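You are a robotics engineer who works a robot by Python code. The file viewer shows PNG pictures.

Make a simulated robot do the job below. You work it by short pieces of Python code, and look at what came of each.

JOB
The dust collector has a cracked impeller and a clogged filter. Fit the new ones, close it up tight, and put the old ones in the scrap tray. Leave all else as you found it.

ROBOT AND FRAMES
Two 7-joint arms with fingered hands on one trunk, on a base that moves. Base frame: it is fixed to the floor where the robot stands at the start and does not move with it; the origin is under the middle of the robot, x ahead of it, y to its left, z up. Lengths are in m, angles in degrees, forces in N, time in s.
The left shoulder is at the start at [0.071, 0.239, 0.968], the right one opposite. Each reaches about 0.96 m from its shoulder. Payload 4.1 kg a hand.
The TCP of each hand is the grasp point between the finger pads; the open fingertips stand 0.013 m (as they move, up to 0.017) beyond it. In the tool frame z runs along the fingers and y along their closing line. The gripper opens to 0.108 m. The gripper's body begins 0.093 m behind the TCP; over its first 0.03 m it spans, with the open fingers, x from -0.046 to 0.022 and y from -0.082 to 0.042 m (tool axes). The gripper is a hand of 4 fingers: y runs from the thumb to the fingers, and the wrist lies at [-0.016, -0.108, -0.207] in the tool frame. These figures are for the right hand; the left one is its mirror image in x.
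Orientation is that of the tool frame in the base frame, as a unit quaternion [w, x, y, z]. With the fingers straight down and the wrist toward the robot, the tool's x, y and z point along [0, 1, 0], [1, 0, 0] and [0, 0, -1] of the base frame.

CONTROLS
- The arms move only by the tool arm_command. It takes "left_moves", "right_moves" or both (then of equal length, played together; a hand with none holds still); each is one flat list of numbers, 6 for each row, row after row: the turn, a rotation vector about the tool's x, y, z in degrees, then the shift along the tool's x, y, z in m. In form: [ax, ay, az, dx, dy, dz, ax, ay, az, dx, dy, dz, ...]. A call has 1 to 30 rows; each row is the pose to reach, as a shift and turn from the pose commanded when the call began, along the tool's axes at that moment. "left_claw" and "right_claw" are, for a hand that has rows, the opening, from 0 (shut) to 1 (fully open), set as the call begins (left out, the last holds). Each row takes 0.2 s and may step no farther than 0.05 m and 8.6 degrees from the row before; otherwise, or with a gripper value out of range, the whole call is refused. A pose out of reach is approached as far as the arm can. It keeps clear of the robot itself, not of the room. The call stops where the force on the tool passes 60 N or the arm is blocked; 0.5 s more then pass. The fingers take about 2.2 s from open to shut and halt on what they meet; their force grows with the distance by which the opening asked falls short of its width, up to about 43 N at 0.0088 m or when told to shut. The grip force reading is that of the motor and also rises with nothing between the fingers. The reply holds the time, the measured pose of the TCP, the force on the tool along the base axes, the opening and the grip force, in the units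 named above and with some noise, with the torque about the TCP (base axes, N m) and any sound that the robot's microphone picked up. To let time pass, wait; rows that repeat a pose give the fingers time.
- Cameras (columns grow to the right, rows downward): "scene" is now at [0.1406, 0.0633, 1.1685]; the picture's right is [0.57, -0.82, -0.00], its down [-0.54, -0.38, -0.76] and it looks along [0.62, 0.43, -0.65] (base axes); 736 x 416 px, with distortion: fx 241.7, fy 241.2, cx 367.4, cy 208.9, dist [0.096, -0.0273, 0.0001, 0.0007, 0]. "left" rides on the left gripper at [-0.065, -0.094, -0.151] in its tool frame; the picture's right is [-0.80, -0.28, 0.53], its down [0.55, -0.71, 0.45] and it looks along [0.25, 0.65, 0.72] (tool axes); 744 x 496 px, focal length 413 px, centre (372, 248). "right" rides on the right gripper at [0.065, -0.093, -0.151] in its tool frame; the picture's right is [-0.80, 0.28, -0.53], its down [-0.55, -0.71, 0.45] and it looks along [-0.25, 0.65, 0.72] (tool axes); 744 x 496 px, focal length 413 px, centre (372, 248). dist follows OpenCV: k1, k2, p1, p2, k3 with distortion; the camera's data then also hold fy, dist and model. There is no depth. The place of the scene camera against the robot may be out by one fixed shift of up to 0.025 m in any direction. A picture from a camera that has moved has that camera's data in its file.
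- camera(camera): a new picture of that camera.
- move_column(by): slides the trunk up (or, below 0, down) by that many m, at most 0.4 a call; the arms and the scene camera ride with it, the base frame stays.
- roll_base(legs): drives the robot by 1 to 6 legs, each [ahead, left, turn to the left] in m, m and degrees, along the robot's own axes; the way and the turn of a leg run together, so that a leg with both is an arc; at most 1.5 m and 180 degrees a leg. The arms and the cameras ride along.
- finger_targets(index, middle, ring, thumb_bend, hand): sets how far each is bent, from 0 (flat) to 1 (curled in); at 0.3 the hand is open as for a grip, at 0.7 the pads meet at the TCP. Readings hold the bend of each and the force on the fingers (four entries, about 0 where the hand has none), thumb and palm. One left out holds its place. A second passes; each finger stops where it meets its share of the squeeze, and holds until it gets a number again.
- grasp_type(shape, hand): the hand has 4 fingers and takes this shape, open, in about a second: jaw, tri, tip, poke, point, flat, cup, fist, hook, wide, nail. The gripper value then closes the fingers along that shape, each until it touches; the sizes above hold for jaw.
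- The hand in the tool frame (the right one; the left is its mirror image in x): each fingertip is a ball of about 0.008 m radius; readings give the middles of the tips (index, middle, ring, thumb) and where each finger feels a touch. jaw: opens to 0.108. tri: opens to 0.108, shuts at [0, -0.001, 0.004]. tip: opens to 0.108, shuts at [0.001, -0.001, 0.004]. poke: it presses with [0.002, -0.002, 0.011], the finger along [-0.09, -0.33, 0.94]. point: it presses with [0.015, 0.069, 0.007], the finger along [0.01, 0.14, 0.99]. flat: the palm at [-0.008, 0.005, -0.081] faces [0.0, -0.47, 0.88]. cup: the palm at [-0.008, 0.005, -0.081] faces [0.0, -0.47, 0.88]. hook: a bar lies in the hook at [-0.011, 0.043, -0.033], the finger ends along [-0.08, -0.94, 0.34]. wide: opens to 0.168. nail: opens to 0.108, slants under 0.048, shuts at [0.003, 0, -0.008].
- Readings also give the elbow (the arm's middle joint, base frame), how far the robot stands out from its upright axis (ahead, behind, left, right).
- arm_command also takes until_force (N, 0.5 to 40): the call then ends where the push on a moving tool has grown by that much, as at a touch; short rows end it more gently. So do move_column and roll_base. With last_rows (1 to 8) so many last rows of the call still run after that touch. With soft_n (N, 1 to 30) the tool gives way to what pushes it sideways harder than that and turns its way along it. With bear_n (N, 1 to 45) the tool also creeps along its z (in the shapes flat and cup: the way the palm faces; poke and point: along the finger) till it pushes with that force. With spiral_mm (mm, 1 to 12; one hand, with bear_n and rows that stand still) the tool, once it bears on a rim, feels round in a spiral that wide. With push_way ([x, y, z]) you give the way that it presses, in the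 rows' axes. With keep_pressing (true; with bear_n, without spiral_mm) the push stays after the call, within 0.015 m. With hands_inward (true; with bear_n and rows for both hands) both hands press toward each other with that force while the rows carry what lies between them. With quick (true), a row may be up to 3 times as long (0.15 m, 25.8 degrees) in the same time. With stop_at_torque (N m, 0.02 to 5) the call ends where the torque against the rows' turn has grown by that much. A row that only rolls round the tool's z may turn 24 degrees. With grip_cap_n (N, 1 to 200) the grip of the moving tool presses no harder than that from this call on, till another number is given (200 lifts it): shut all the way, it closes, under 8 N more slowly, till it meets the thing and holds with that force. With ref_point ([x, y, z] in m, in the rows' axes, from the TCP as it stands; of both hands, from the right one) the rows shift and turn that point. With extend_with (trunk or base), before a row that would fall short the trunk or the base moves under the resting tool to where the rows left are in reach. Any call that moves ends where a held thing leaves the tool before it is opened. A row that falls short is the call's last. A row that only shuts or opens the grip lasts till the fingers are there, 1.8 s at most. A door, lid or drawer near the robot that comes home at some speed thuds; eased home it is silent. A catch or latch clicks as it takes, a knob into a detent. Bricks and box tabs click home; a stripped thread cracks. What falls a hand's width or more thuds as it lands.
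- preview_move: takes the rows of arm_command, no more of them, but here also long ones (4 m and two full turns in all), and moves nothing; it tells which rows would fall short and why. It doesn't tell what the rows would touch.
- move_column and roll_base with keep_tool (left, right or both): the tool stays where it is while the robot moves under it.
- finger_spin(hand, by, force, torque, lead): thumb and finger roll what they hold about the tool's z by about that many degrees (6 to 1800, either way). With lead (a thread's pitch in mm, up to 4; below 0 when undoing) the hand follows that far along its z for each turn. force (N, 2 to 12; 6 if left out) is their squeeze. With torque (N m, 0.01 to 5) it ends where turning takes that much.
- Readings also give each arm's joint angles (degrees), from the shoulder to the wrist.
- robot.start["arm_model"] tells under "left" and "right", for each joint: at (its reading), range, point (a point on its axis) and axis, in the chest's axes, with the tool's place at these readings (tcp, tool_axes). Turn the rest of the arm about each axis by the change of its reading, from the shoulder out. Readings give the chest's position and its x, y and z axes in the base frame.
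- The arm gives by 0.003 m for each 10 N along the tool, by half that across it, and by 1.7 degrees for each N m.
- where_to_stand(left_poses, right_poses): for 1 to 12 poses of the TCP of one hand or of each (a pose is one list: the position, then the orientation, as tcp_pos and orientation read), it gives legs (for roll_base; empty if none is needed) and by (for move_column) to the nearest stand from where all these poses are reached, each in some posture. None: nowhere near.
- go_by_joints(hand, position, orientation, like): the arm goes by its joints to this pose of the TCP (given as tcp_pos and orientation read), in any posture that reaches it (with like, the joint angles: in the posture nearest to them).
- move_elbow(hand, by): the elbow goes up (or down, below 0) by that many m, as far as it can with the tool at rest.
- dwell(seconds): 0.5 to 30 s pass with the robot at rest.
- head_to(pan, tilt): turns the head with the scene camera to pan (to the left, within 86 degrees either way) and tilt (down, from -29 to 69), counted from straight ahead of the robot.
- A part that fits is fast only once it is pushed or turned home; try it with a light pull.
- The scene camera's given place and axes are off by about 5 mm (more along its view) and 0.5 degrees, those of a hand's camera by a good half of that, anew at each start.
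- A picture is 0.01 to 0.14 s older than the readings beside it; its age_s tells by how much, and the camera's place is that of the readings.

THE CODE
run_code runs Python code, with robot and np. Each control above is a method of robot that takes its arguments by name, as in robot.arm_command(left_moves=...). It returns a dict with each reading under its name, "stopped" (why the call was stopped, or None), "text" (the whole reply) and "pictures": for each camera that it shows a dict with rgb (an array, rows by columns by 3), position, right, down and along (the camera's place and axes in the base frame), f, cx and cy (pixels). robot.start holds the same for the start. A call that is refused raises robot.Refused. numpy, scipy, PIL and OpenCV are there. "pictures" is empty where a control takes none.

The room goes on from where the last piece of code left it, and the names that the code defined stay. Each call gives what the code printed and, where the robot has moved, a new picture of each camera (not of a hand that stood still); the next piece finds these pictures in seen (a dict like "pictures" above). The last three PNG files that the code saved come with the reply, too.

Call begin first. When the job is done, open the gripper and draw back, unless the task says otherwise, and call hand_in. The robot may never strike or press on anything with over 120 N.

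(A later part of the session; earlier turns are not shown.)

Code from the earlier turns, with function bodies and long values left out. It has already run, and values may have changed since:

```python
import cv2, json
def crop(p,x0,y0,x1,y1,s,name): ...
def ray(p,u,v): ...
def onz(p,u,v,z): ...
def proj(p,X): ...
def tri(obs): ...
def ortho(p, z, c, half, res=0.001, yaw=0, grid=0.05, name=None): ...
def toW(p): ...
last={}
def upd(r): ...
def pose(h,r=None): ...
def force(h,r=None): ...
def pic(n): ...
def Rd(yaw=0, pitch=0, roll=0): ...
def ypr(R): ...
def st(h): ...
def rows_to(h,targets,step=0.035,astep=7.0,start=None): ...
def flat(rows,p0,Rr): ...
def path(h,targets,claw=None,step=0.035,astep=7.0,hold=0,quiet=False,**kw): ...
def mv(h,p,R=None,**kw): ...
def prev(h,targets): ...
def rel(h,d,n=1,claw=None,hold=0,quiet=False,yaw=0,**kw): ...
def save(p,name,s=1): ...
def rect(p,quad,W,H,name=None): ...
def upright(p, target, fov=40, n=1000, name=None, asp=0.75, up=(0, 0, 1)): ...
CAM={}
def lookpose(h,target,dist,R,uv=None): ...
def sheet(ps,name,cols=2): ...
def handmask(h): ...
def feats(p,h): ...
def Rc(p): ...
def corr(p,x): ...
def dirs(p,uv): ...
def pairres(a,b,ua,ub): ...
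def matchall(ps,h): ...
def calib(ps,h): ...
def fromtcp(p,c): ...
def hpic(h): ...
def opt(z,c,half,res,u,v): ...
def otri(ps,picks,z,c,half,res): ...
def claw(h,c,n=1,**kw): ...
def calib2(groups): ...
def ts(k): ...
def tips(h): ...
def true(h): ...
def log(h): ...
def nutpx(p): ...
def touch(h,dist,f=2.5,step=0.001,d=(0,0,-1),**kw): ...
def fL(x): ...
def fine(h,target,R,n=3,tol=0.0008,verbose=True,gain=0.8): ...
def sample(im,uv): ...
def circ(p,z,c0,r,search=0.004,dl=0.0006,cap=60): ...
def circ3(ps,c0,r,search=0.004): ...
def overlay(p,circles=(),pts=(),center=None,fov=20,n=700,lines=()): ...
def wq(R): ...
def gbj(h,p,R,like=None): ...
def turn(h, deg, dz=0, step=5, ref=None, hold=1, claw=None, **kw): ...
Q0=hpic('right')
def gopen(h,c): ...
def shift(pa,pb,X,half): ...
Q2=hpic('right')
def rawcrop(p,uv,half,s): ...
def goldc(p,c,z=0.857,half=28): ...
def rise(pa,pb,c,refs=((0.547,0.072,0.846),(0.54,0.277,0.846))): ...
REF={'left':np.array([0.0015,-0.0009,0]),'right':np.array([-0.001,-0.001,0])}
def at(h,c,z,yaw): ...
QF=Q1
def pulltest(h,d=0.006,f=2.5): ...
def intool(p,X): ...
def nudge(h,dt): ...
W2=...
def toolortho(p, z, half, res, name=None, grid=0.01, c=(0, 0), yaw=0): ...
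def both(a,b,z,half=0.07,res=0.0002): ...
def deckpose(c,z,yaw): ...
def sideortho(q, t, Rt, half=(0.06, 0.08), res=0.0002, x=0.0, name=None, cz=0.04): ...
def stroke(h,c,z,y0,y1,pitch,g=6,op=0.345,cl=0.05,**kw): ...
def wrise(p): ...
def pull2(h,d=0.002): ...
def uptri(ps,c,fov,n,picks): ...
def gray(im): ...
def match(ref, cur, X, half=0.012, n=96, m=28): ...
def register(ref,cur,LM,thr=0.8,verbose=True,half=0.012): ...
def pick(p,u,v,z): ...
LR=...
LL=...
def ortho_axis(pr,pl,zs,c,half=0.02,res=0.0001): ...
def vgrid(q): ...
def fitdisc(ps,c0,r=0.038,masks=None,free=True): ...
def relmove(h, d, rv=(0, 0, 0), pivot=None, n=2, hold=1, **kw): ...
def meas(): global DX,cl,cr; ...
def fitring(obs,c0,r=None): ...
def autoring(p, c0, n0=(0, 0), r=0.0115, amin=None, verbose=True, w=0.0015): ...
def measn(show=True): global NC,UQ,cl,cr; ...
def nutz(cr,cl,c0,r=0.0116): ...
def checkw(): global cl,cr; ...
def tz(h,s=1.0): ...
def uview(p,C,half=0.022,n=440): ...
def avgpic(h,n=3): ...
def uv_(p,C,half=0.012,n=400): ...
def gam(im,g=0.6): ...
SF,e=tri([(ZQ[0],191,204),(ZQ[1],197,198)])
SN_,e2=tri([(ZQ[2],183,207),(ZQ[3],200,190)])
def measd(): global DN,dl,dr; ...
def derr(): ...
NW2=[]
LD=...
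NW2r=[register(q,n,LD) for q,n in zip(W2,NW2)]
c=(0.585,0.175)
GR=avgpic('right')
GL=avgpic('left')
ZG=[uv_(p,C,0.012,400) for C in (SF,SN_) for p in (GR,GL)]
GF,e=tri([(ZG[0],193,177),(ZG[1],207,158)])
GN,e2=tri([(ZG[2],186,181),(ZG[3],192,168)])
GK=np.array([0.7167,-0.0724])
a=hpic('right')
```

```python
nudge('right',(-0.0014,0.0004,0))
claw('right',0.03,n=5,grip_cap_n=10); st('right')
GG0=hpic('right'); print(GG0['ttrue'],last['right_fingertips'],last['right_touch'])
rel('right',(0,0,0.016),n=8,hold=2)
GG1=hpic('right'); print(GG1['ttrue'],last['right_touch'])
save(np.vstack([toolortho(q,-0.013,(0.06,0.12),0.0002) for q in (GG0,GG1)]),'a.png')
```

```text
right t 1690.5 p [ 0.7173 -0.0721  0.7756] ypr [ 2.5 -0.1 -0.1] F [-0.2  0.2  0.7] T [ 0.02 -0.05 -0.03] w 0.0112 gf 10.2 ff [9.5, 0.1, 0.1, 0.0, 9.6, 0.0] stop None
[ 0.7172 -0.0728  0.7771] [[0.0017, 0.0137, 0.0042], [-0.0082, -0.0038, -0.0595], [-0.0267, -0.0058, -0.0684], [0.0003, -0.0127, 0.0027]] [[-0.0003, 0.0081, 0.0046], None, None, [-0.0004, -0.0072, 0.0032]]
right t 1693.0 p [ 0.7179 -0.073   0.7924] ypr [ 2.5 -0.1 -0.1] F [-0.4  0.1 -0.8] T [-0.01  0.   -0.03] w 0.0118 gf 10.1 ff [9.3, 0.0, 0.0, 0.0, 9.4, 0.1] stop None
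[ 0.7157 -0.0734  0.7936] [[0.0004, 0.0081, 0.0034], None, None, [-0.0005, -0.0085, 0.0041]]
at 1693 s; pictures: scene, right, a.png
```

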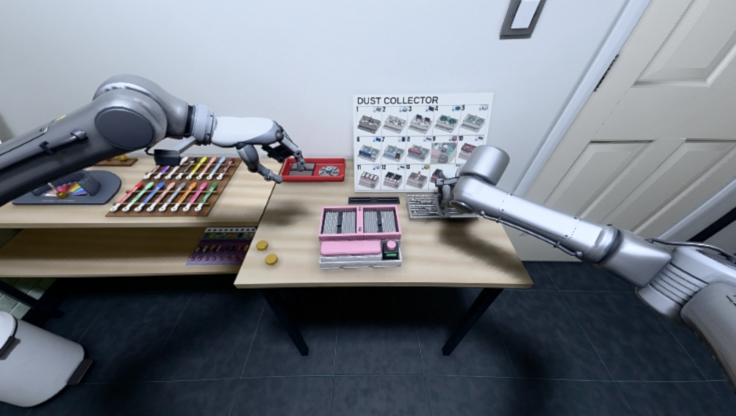

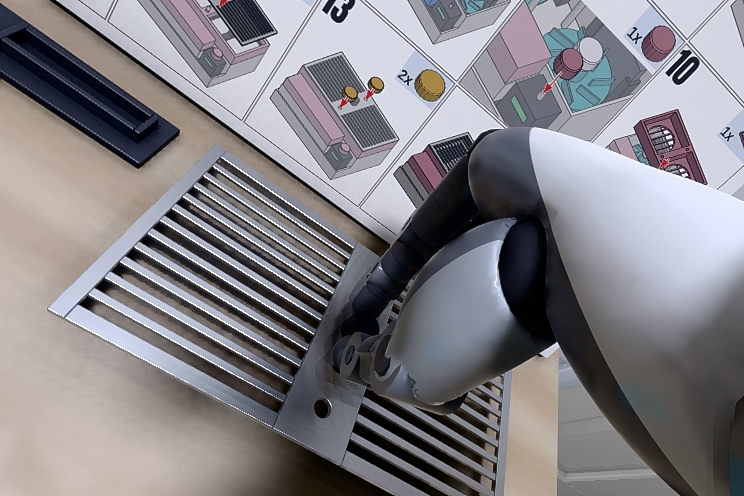

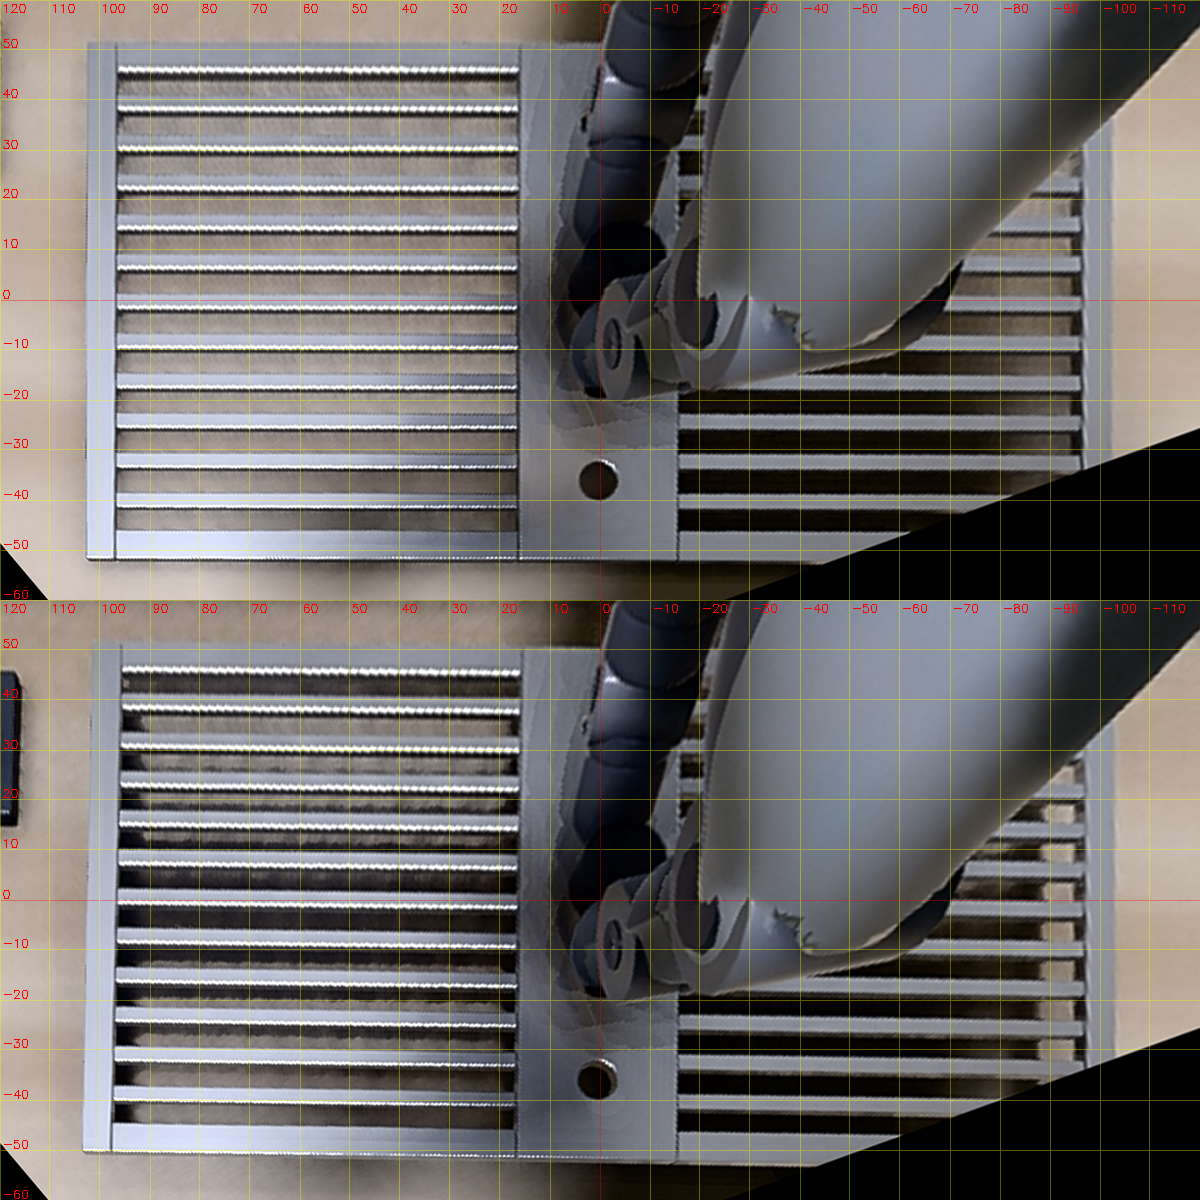

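```python
p,R=pose('right')
path('right',[((p[0]-0.005,p[1],0.84),Rd(2.5)),((0.68,-0.06,0.90),Rd(2.5)),((0.596,0.175,0.90),Rd(2.8))],step=0.014,hold=1)
fine('right',(0.5955,0.1755,0.880),Rd(2.8),n=3); print(last['right_touch'])
LGR=[pick(GR,u/2,v/2,z) for u,v,z in [(665,235,.765),(620,100,.78),(745,125,.785),(693,362,.762),(637,370,.765),(610,412,.765),(835,235,.82),(965,50,.89),(830,310,.79),(510,45,.775),(95,750,.82),(95,725,.8175),(20,930,.82),(930,170,.85)]]
LGL=[pick(GL,(u-1000)/2+344,v/2,z) for u,v,z in [(1522,435,.825),(1587,177,.761),(1740,895,.761),(1325,905,.761),(1580,855,.79),(1670,800,.82),(1570,803,.82),(1190,570,.765),(1160,790,.765),(1590,478,.82),(1110,490,.79),(1040,660,.79),(1232,818,.84),(1540,815,.82)]]
gr=register(GR,avgpic('right'),LGR); gl=register(GL,avgpic('left'),LGL)
zt=gr['ttrue'][2]-0.013
ZH=[uv_(p,C,0.02,440) for p in (gr,gl) for C in (np.r_[GF[:2],zt],np.r_[GN[:2],zt],np.array([0.643,0.281,zt]),np.array([0.539,0.277,zt]))]
sheet([gam(q['rgb'],0.7) for q in ZH],'a.png',cols=4)
save(np.hstack([gr['rgb'],gl['rgb']]),'b.png',1.2)
```

```text
right t 1699.1 p [0.5947 0.1744 0.9003] ypr [ 2.5 -0.1 -0.1] F [-1.5  0.  -0.8] T [-0.04 -0.01  0.05] w 0.0103 gf 9.9 ff [8.8, 0.1, 0.1, 0.0, 8.8, 0.0] stop None
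right true [0.5948 0.1751 0.8804] err mm [ 0.7  0.4 -0.4] ypr [ 2.4 -0.1 -0.1] F [-0.  -0.1 -1.1] it 3
[[-0.0002, 0.0077, 0.0049], None, None, [-0.0002, -0.0069, 0.0039]]
reg n 13 dp [0.6 0.8 0.1] dr [ 0.08 -0.1   0.1 ] res [0.1, 0.0, 0.1, 0.1, 0.1, 6.4, 0.0, 0.0, 0.1, 0.1, 0.1, 0.2, 0.0]
reg n 13 dp [-0.6 -1.3  0.2] dr [ 0.01  0.06 -0.02] res [0.0, 0.0, 0.1, 0.1, 0.2, 0.2, 0.0, 0.0, 0.1, 0.1, 0.0, 0.0, 0.1]
at 1702 s; pictures: scene, right, a.png, b.png
```

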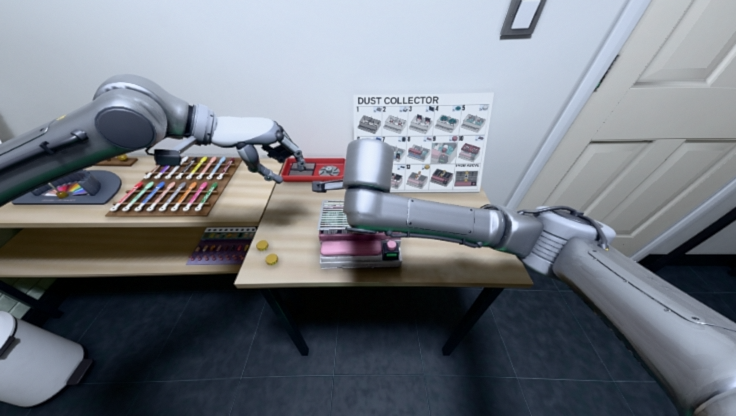

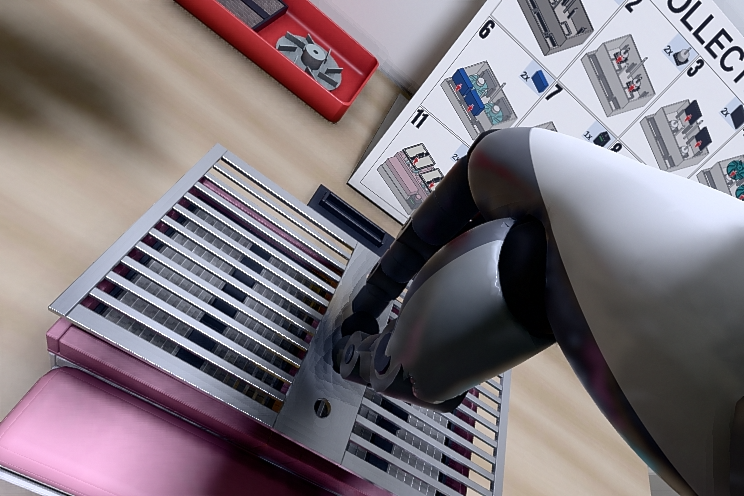

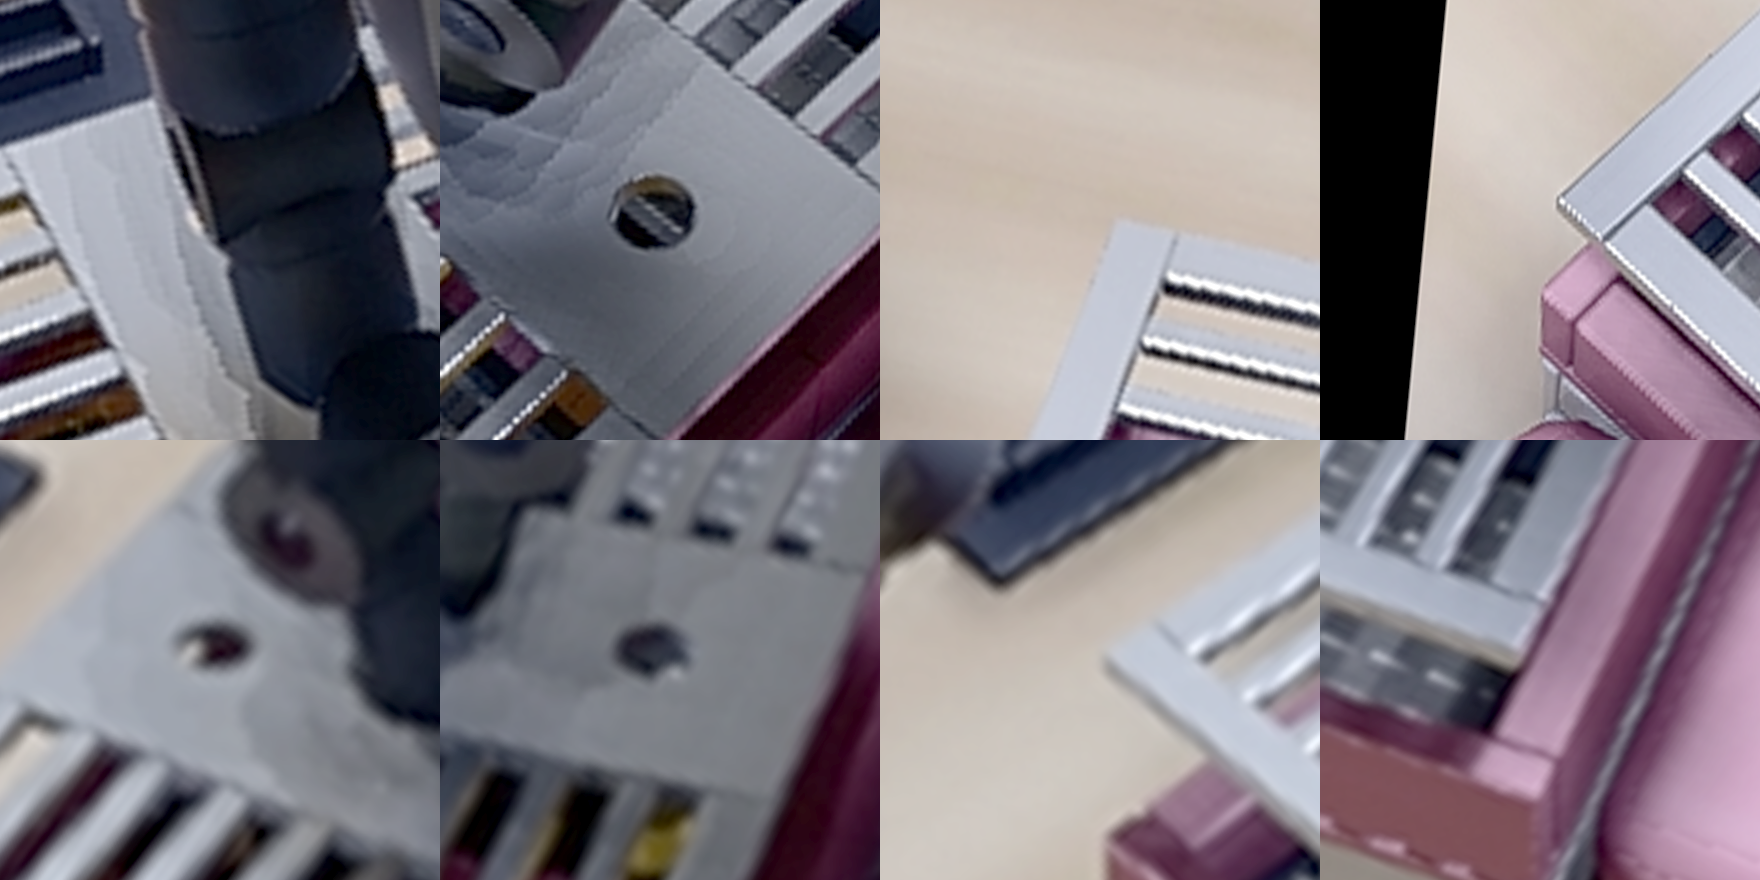

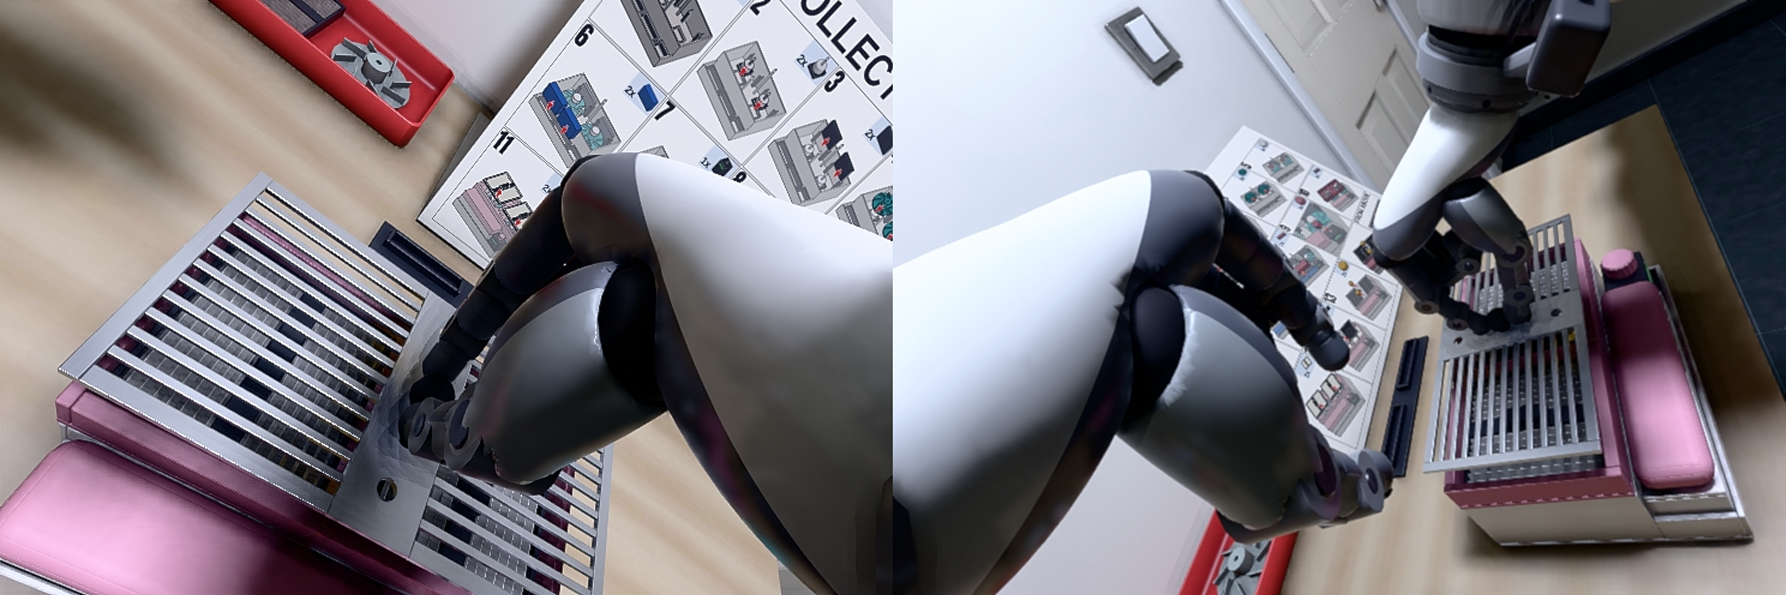

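```python
hn,e=tri([(ZH[1],213,212),(ZH[5],214,211)]); print('near hole',hn,e,(hn-GN)*1000)
cf,e=tri([(ZH[2],235,221),(ZH[6],226,215)]); print('cf',cf,e)
cn,e=tri([(ZH[3],239,200),(ZH[7],207,210)]); print('cn',cn,e)
dn,e=tri([(ZH[3],221,295),(ZH[7],223,352)]); print('deck cn',dn,e)
df=pick(ZH[6],230,392,dn[2]); print('deck cf',df)
n=np.cross(cf-cn,hn-cn); n/=np.linalg.norm(n)*np.sign(n[2]); print('normal',np.degrees(n[:2]))
o,d=ray(ZH[4],211,205); hf=o+d*((hn-o)@n)/(d@n); print('far hole',hf,(hf-GF)*1000)
print('yaw edge',np.degrees(np.arctan2(*(cf-cn)[[1,0]])),'deck',np.degrees(np.arctan2(*(df-dn)[[1,0]])),'holes',np.degrees(np.arctan2(*(hf-hn)[[1,0]])),'studs',np.degrees(np.arctan2(*(GF-GN)[[1,0]])))
print(gr['ttrue'])
```

```text
near hole [0.5592 0.1757 0.8688] [0.0001, 0.0001] [ 0.5042  0.3432 10.5353]
cf [0.6436 0.2798 0.867 ] [0.0001, 0.0001]
cn [0.5408 0.2769 0.8684] [0.0005, 0.0005]
deck cn [0.5389 0.2769 0.8447] [0.0001, 0.0001]
deck cf [0.6415 0.281  0.8447]
normal [0.7703 0.3712]
far hole [0.6311 0.1775 0.8678] [ 1.6548 -1.073   8.6959]
yaw edge 1.5933961370109049 deck 2.30132294118075 holes 1.431170579929475 studs 2.599535557314648
[0.5958 0.1762 0.8805]
at 1702 s; pictures: none, as the robot has not moved
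```

```python
relmove('right',(-0.0012,0.0004,-0.005),(0.3,-0.5,0.9),pivot=(0,0,-0.013),n=4)
def lookg():
    global gr,gl,ZH
    gr=register(GR,hpic('right'),LGR,verbose=False); gl=register(GL,hpic('left'),LGL,verbose=False)
    zt=gr['ttrue'][2]-0.012; print(gr['ttrue'],ypr(gr['Rtrue']).round(1),force('right').round(1))
    ZH=[uv_(p,C,0.02,440) for p in (gr,gl) for C in (np.r_[GF[:2],zt],np.r_[GN[:2],zt],np.r_[df[:2],zt],np.r_[dn[:2],zt])]
    ims=[gam(q['rgb'],0.7).copy() for q in ZH]
    for im in ims: cv2.drawMarker(im,(220,220),(0,255,0),cv2.MARKER_CROSS,14,1)
    sheet(ims,'a.png',cols=4)
lookg()
```

```text
[0.5946 0.1761 0.8762] [3.6 0.3 0.7] [-0.  -0.5 -1. ]
at 1704 s; pictures: scene, right, a.png
```

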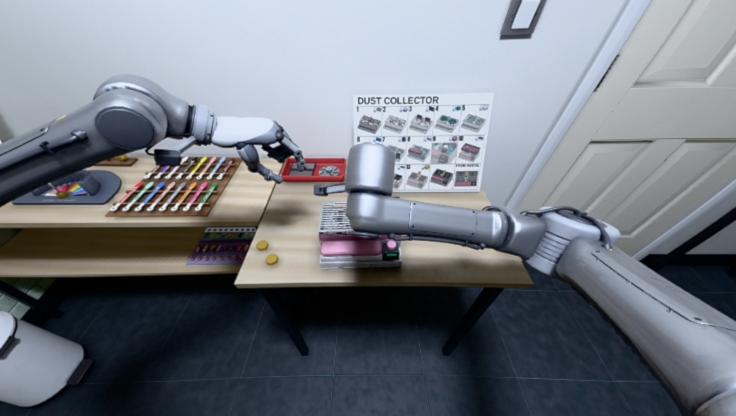

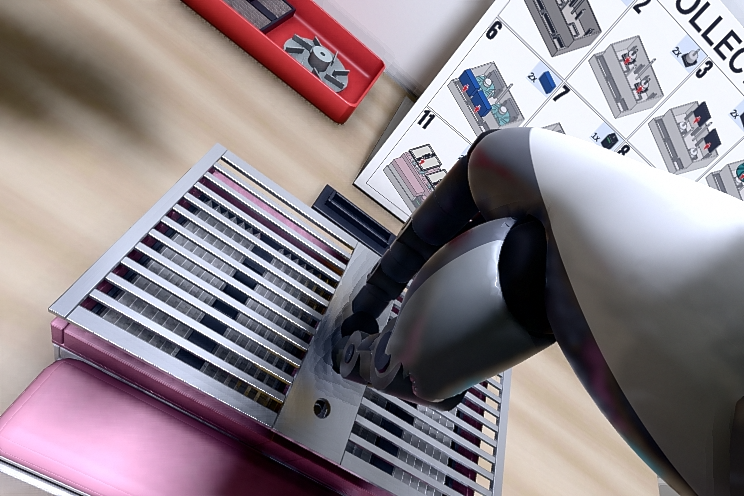

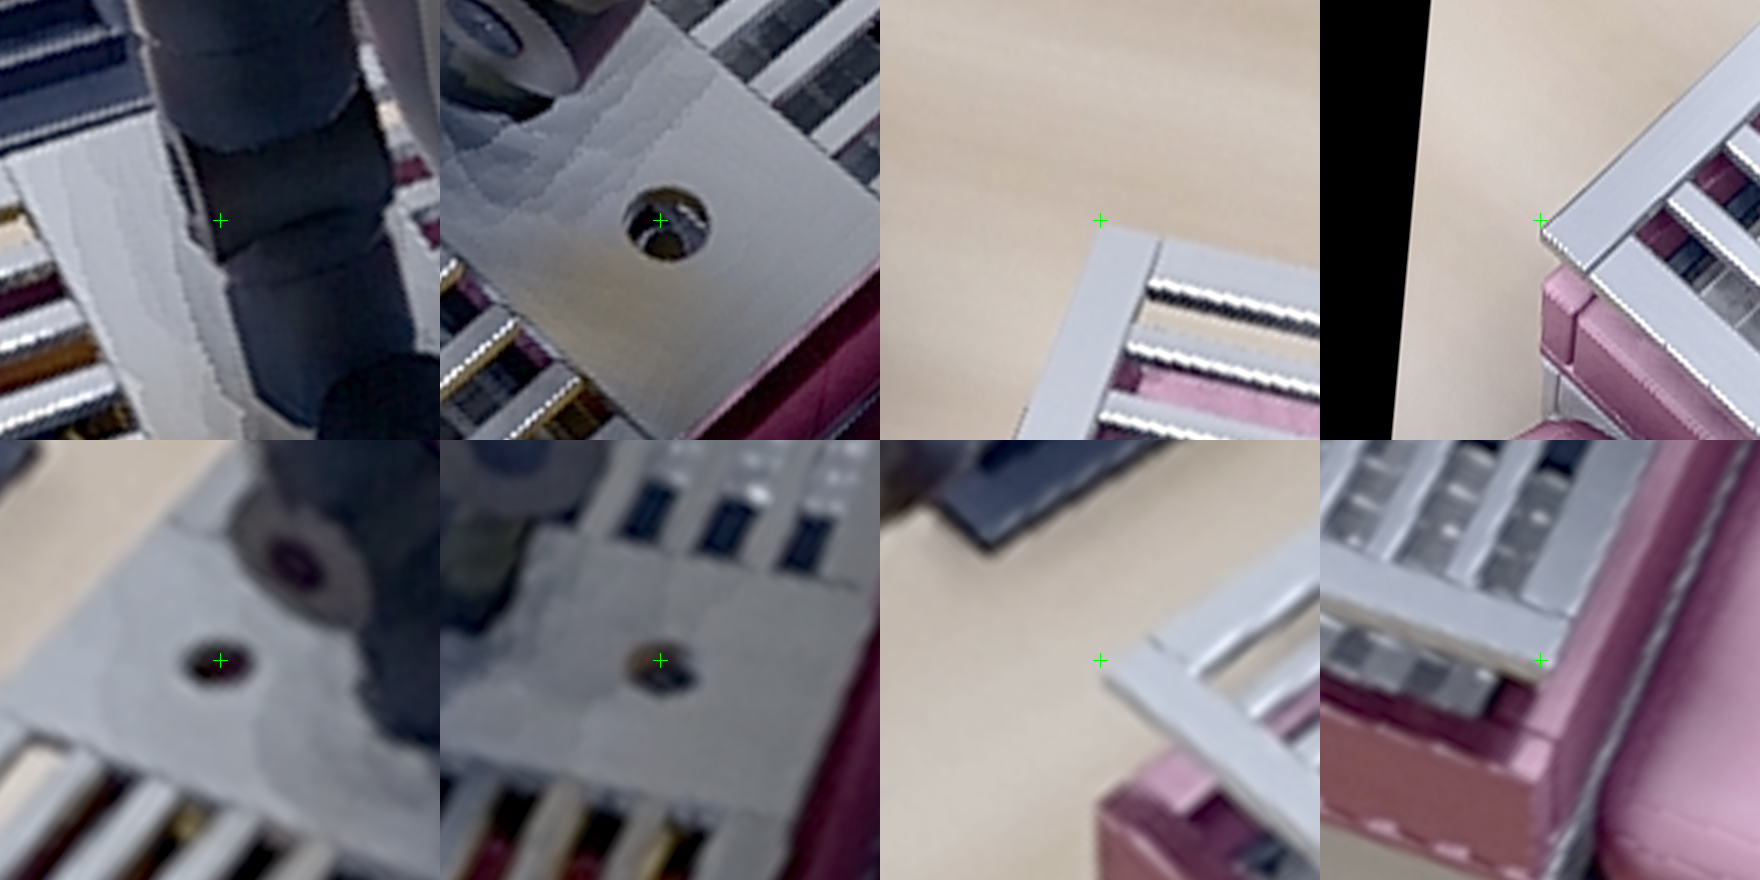

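```python
r=relmove('right',(0.0002,0.0004,-0.009),n=14,until_force=2.0); print(r['stopped']); lookg()
if not r['stopped']:
    r=relmove('right',(0,0,-0.012),n=16,until_force=2.5); print(r['stopped']); lookg()
```

```text
None
[0.5946 0.1762 0.8663] [3.5 0.2 0.9] [ 0.3 -0.3 -0.9]
stopped in row 12 (right hand): the force on the tool changed by as much as was asked; the commanded pose now lies on the row's line, as far along as the tool got
[0.5947 0.1761 0.8597] [3.5 0.3 1.3] [-0.4 -0.5  0.3]
at 1710 s; pictures: scene, right, a.png
```

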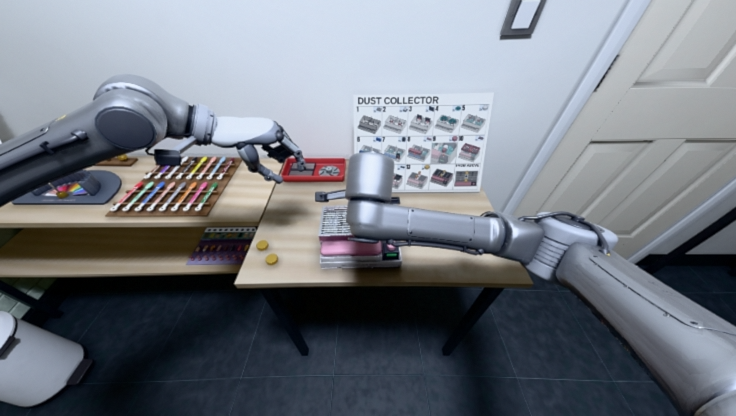

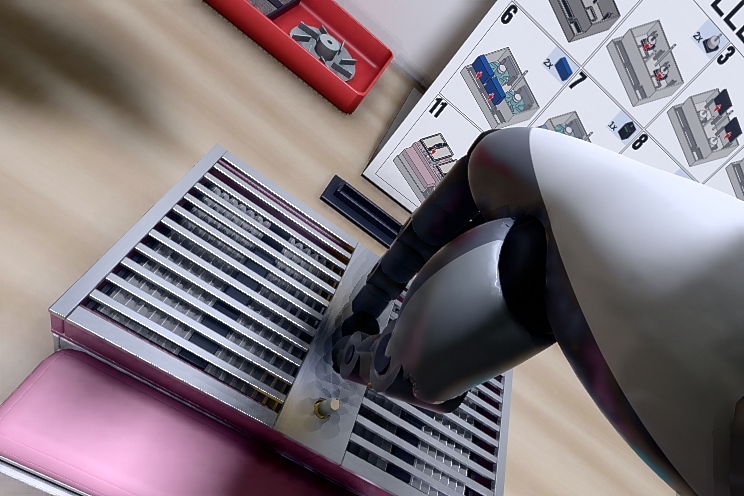

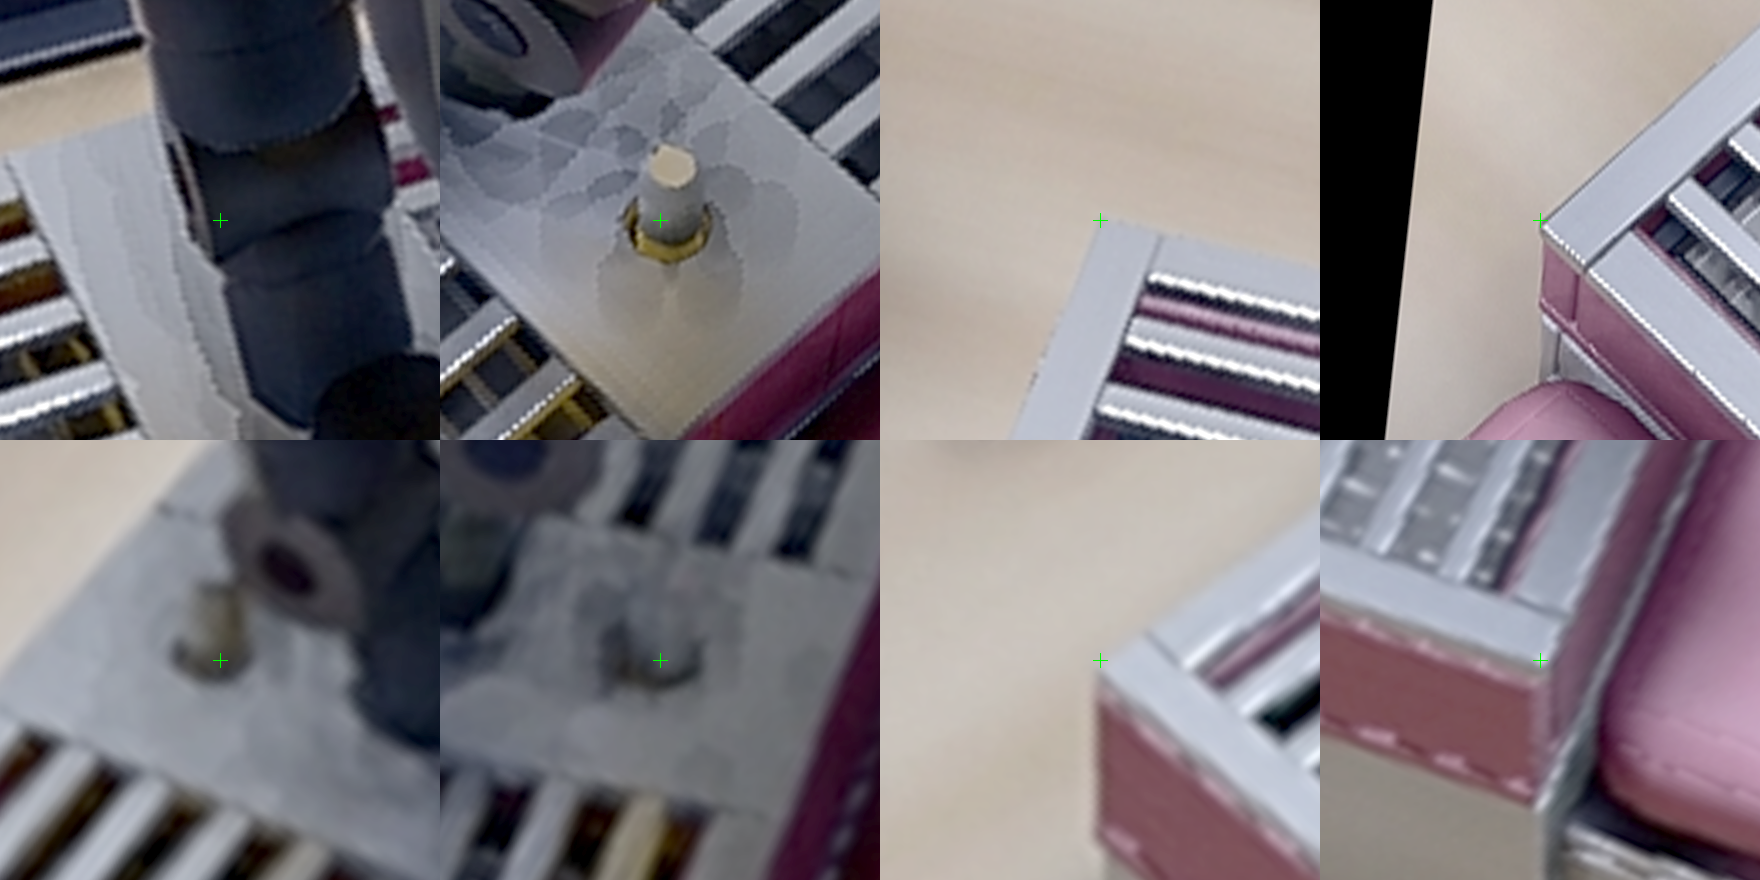

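```python
gopen('right',0.22); st('right')
relmove('right',(0,0,0.02),n=6); relmove('right',(0,0,0.04),n=3)
a=hpic('right'); b=hpic('left')
sheet([upright(a,(0.595,0.2,0.845),45,900)['rgb'],upright(b,(0.595,0.18,0.84),35,900)['rgb']],'a.png')
path('right',[((0.58,0.05,0.97),Rd(15,10)),(Q2['ttrue'],Q2['Rtrue'])],step=0.025,astep=6)
c=fine('right',Q2['ttrue'],Q2['Rtrue'],n=2); print(last['right_joint angles'])
sheet([Q0,Q2,QF,c],'b.png')
```

```text
right t 1711.5 p [0.5965 0.1759 0.859 ] ypr [3.5 0.3 0.3] F [-0.8  0.2  0.2] T [-0.01  0.01 -0.01] w 0.0233 gf 0.0 ff [0.1, 0.0, 0.0, 0.0, 0.0, 0.0] stop None
right t 1717.9 p [0.5146 0.059  0.9833] ypr [26.4 21.1  0.4] F [0.  0.3 0.2] T [0.04 0.01 0.  ] w 0.0235 gf 0.1 ff [0.1, 0.1, 0.0, 0.1, 0.0, 0.0] stop None
right true [0.5122 0.0604 0.986 ] err mm [-24.    2.9   6.1] ypr [27.  21.4  0.2] F [ 0.1  0.1 -0.9] it 2
[123.4, 60.0, -146.3, 144.5, -11.0, -52.4, 137.7]
at 1719 s; pictures: scene, right, a.png, b.png
```

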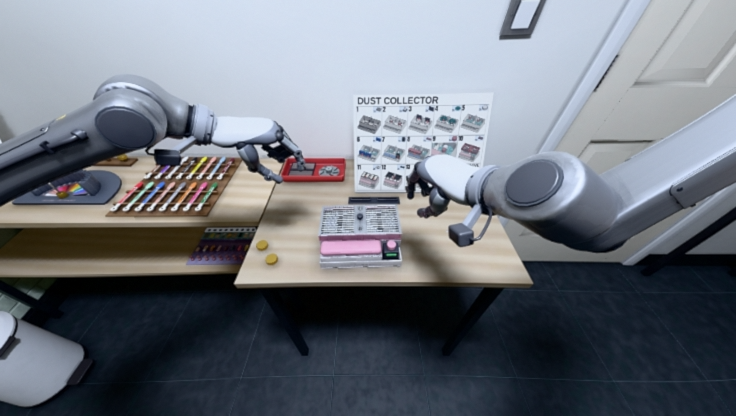

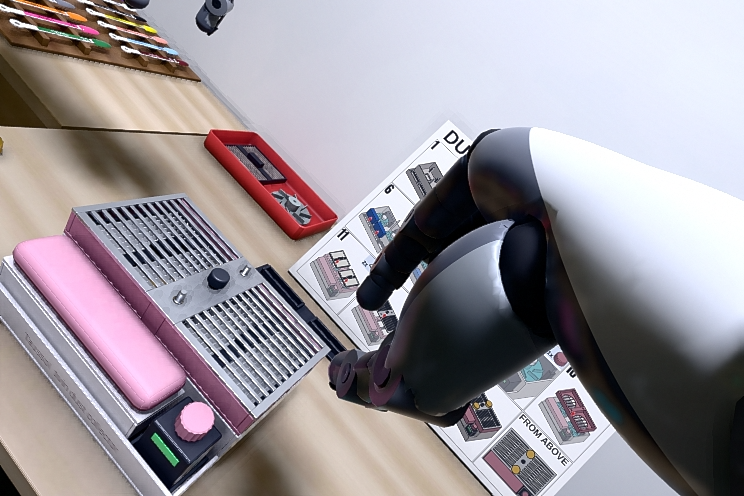

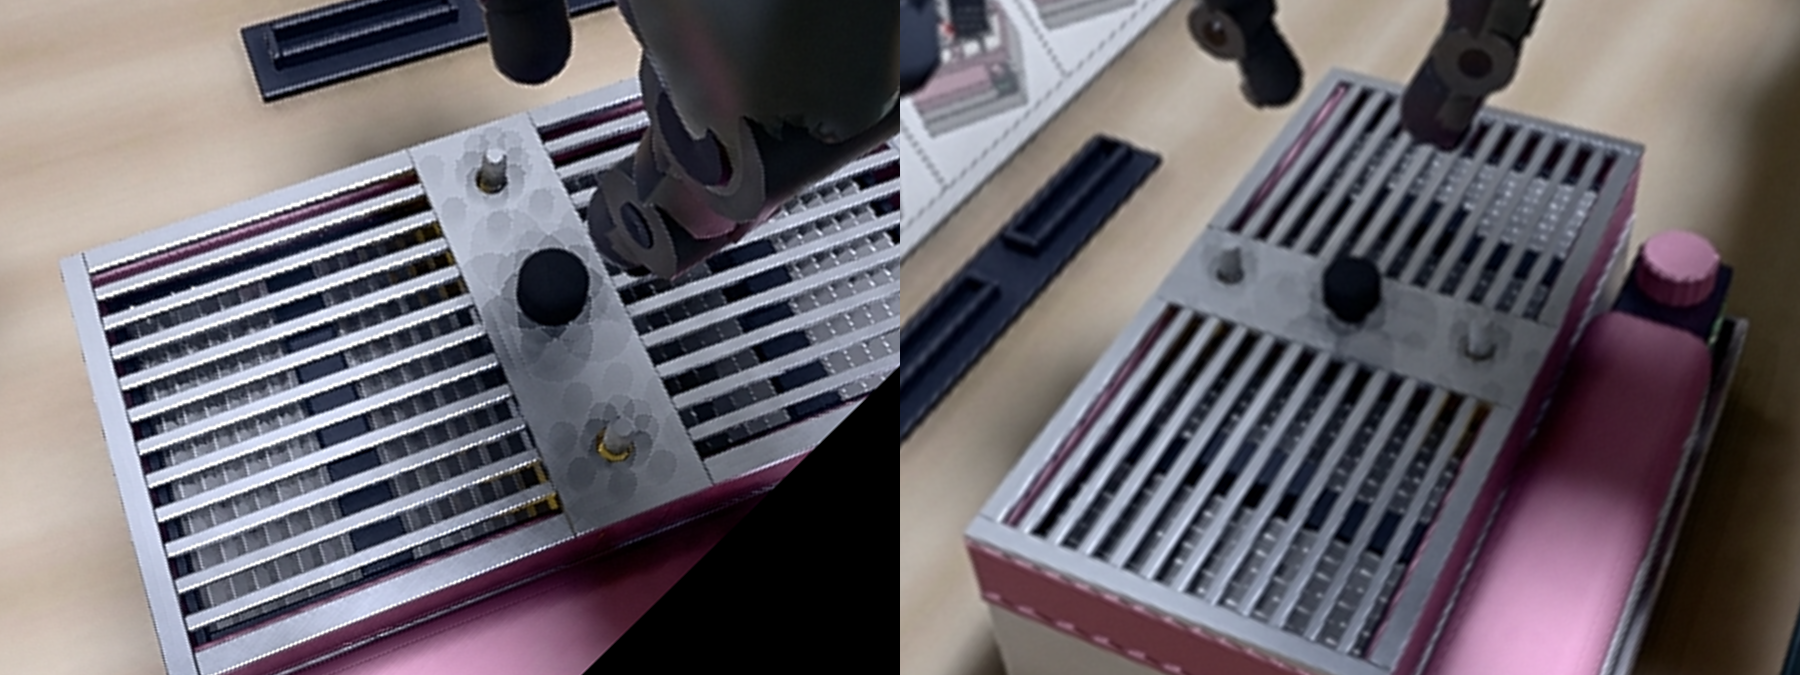

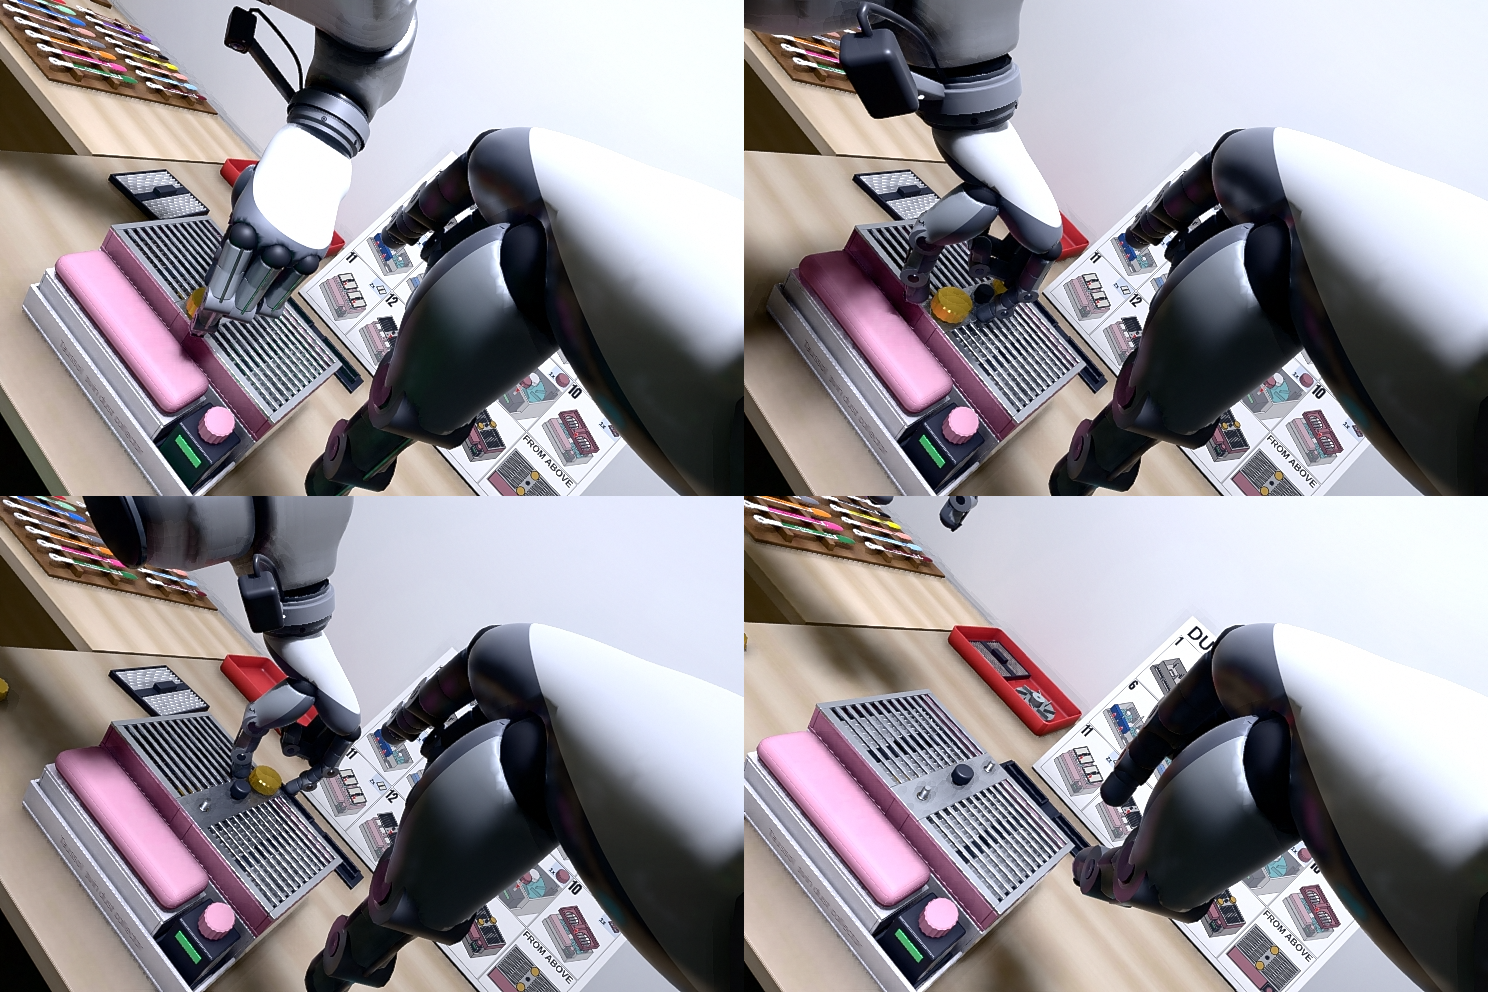

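```python
mv('right',(0.57,-0.09,1.0),Rd(45,5),step=0.02,astep=5); print(last['right_joint angles'],last['right_elbow'])
r=upd(robot.move_elbow(hand='right',by=-0.30)); st('right'); print(last['right_joint angles'],last['right_elbow'])
Rr=Rd(52,28); t=lookpose('right',(0.595,0.175,0.86),0.33,Rr,(200,280)); print(t,t+Rr@CAM['right'][0]); OBSR=(t,Rr)
mv('right',*OBSR,step=0.02,astep=5); print(last['right_joint angles'],last['right_elbow'])
```

```text
right t 1721.1 p [ 0.5699 -0.0891  1.0007] ypr [45.2  5.3  0.3] F [-0.7  0.5 -0.4] T [-0.    0.02 -0.03] w 0.0235 gf 0.0 ff [0.1, 0.0, 0.0, 0.1, 0.1, 0.0] stop None
[132.9, 78.6, -147.9, 130.6, 73.7, -8.7, 36.1] [0.3737, -0.2283, 1.3792]
right t 1724.0 p [ 0.5696 -0.0891  1.0001] ypr [45.   5.2  0.3] F [ 0.9 -0.3  0. ] T [-0.    0.07 -0.05] w 0.0235 gf 0.1 ff [0.0, 0.0, 0.0, 0.0, 0.1, 0.1] stop None
[41.2, 70.9, -25.0, 130.5, 78.6, -67.7, 18.2] [0.4099, -0.2814, 1.0803]
[0.585  0.038  0.9633] [ 0.4403 -0.0438  1.0526]
right t 1725.8 p [0.5847 0.0372 0.961 ] ypr [52.5 27.9 -0.2] F [-0.4 -0.  -0.7] T [ 0.04  0.01 -0.04] w 0.0235 gf 0.1 ff [0.0, 0.0, 0.1, 0.1, 0.0, 0.1] stop None
[31.9, 52.8, -29.8, 132.9, 53.4, -50.3, 17.6] [0.3972, -0.2264, 0.9595]
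at 1726 s; pictures: scene, right
```

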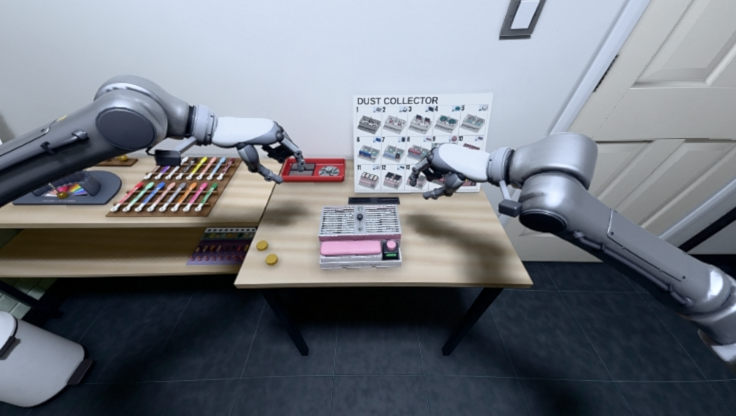

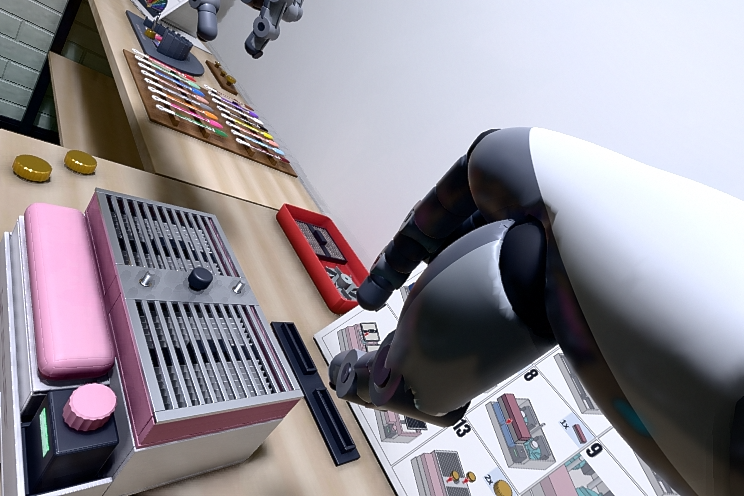

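```python
gopen('left',0.345); REF['left']=np.array([0.0012,-0.0009,0])
mv('left',(0.60,0.20,0.93),Rd(-45),step=0.025,astep=5)
NR={}
for nm,Cc in (('near',SN_),('far',SF)):
    t,R=at('left',Cc,0.880,-45); mv('left',t+[0,0,0.008],R,step=0.02,quiet=True); fine('left',t,R,n=3)
    NR[nm]=(avgpic('left'),avgpic('right'))
print(last['left_joint angles'])
ZN=[uv_(p,C,0.012,400) for nm,C in (('near',SN_),('far',SF)) for p in NR[nm]]
sheet([gam(q['rgb'],0.7) for q in ZN],'a.png',cols=4)
sheet([NR['near'][0],NR['near'][1],NR['far'][0],NR['far'][1]],'b.png')
path('left',[((0.62,0.20,0.92),Rd(-45)),((0.565,0.43,0.90),Rd(-45)),((0.565,0.44,0.84),Rd(-45))],step=0.025)
a=hpic('left'); c,s=circ(a,0.774,(0.565,0.44),0.0138,0.008); print(c,s)
b=fine('left',*at('left',c,0.803,-45),n=2); c2,s=circ(b,0.774,c,0.0138,0.004); print(c2,s,last['left_joint angles'])
save(np.hstack([ortho(a,0.774,c,0.03,0.0001,grid=0.01),ortho(b,0.774,c2,0.03,0.0001,grid=0.01)]),'c.png')
```

```text
left t 1728.3 p [0.6015 0.2011 0.9302] ypr [-44.8   0.1  -0.1] F [-0.4 -0.6  0. ] T [-0.01  0.04  0.01] w 0.0382 gf 0.0 ff [0.0, 0.0, 0.1, 0.1, 0.0, 0.1] stop None
left true [0.5571 0.1739 0.8804] err mm [ 1.2 -0.8 -0.4] ypr [-44.9   0.   -0.1] F [0.4 0.2 0. ] it 3
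left true [0.6306 0.1778 0.88  ] err mm [-0.1 -1.8 -0. ] ypr [-45.3   0.1  -0.2] F [ 0.4 -0.1 -0.2] it 3
[59.1, 41.7, -58.6, 113.8, 52.6, -67.5, 35.3]
left t 1738.5 p [0.5641 0.4402 0.8399] ypr [-45.1   0.3  -0. ] F [-1.  -0.   0.9] T [-0.01 -0.02  0.  ] w 0.0382 gf 0.0 ff [0.0, 0.0, 0.0, 0.1, 0.0, 0.1] stop None
[0.5647 0.4415 0.774 ] 7.856969424638144
left true [0.5641 0.4417 0.801 ] err mm [ 0.4 -1.7  2. ] ypr [-45.1   0.3  -0.2] F [ 0.4 -0.2  0.6] it 2
[0.5641 0.4438 0.774 ] 5.930175617378378 [33.9, 74.0, -50.3, 122.3, 64.4, -44.6, 11.6]
at 1740 s; pictures: scene, left, a.png, b.png, c.png
```

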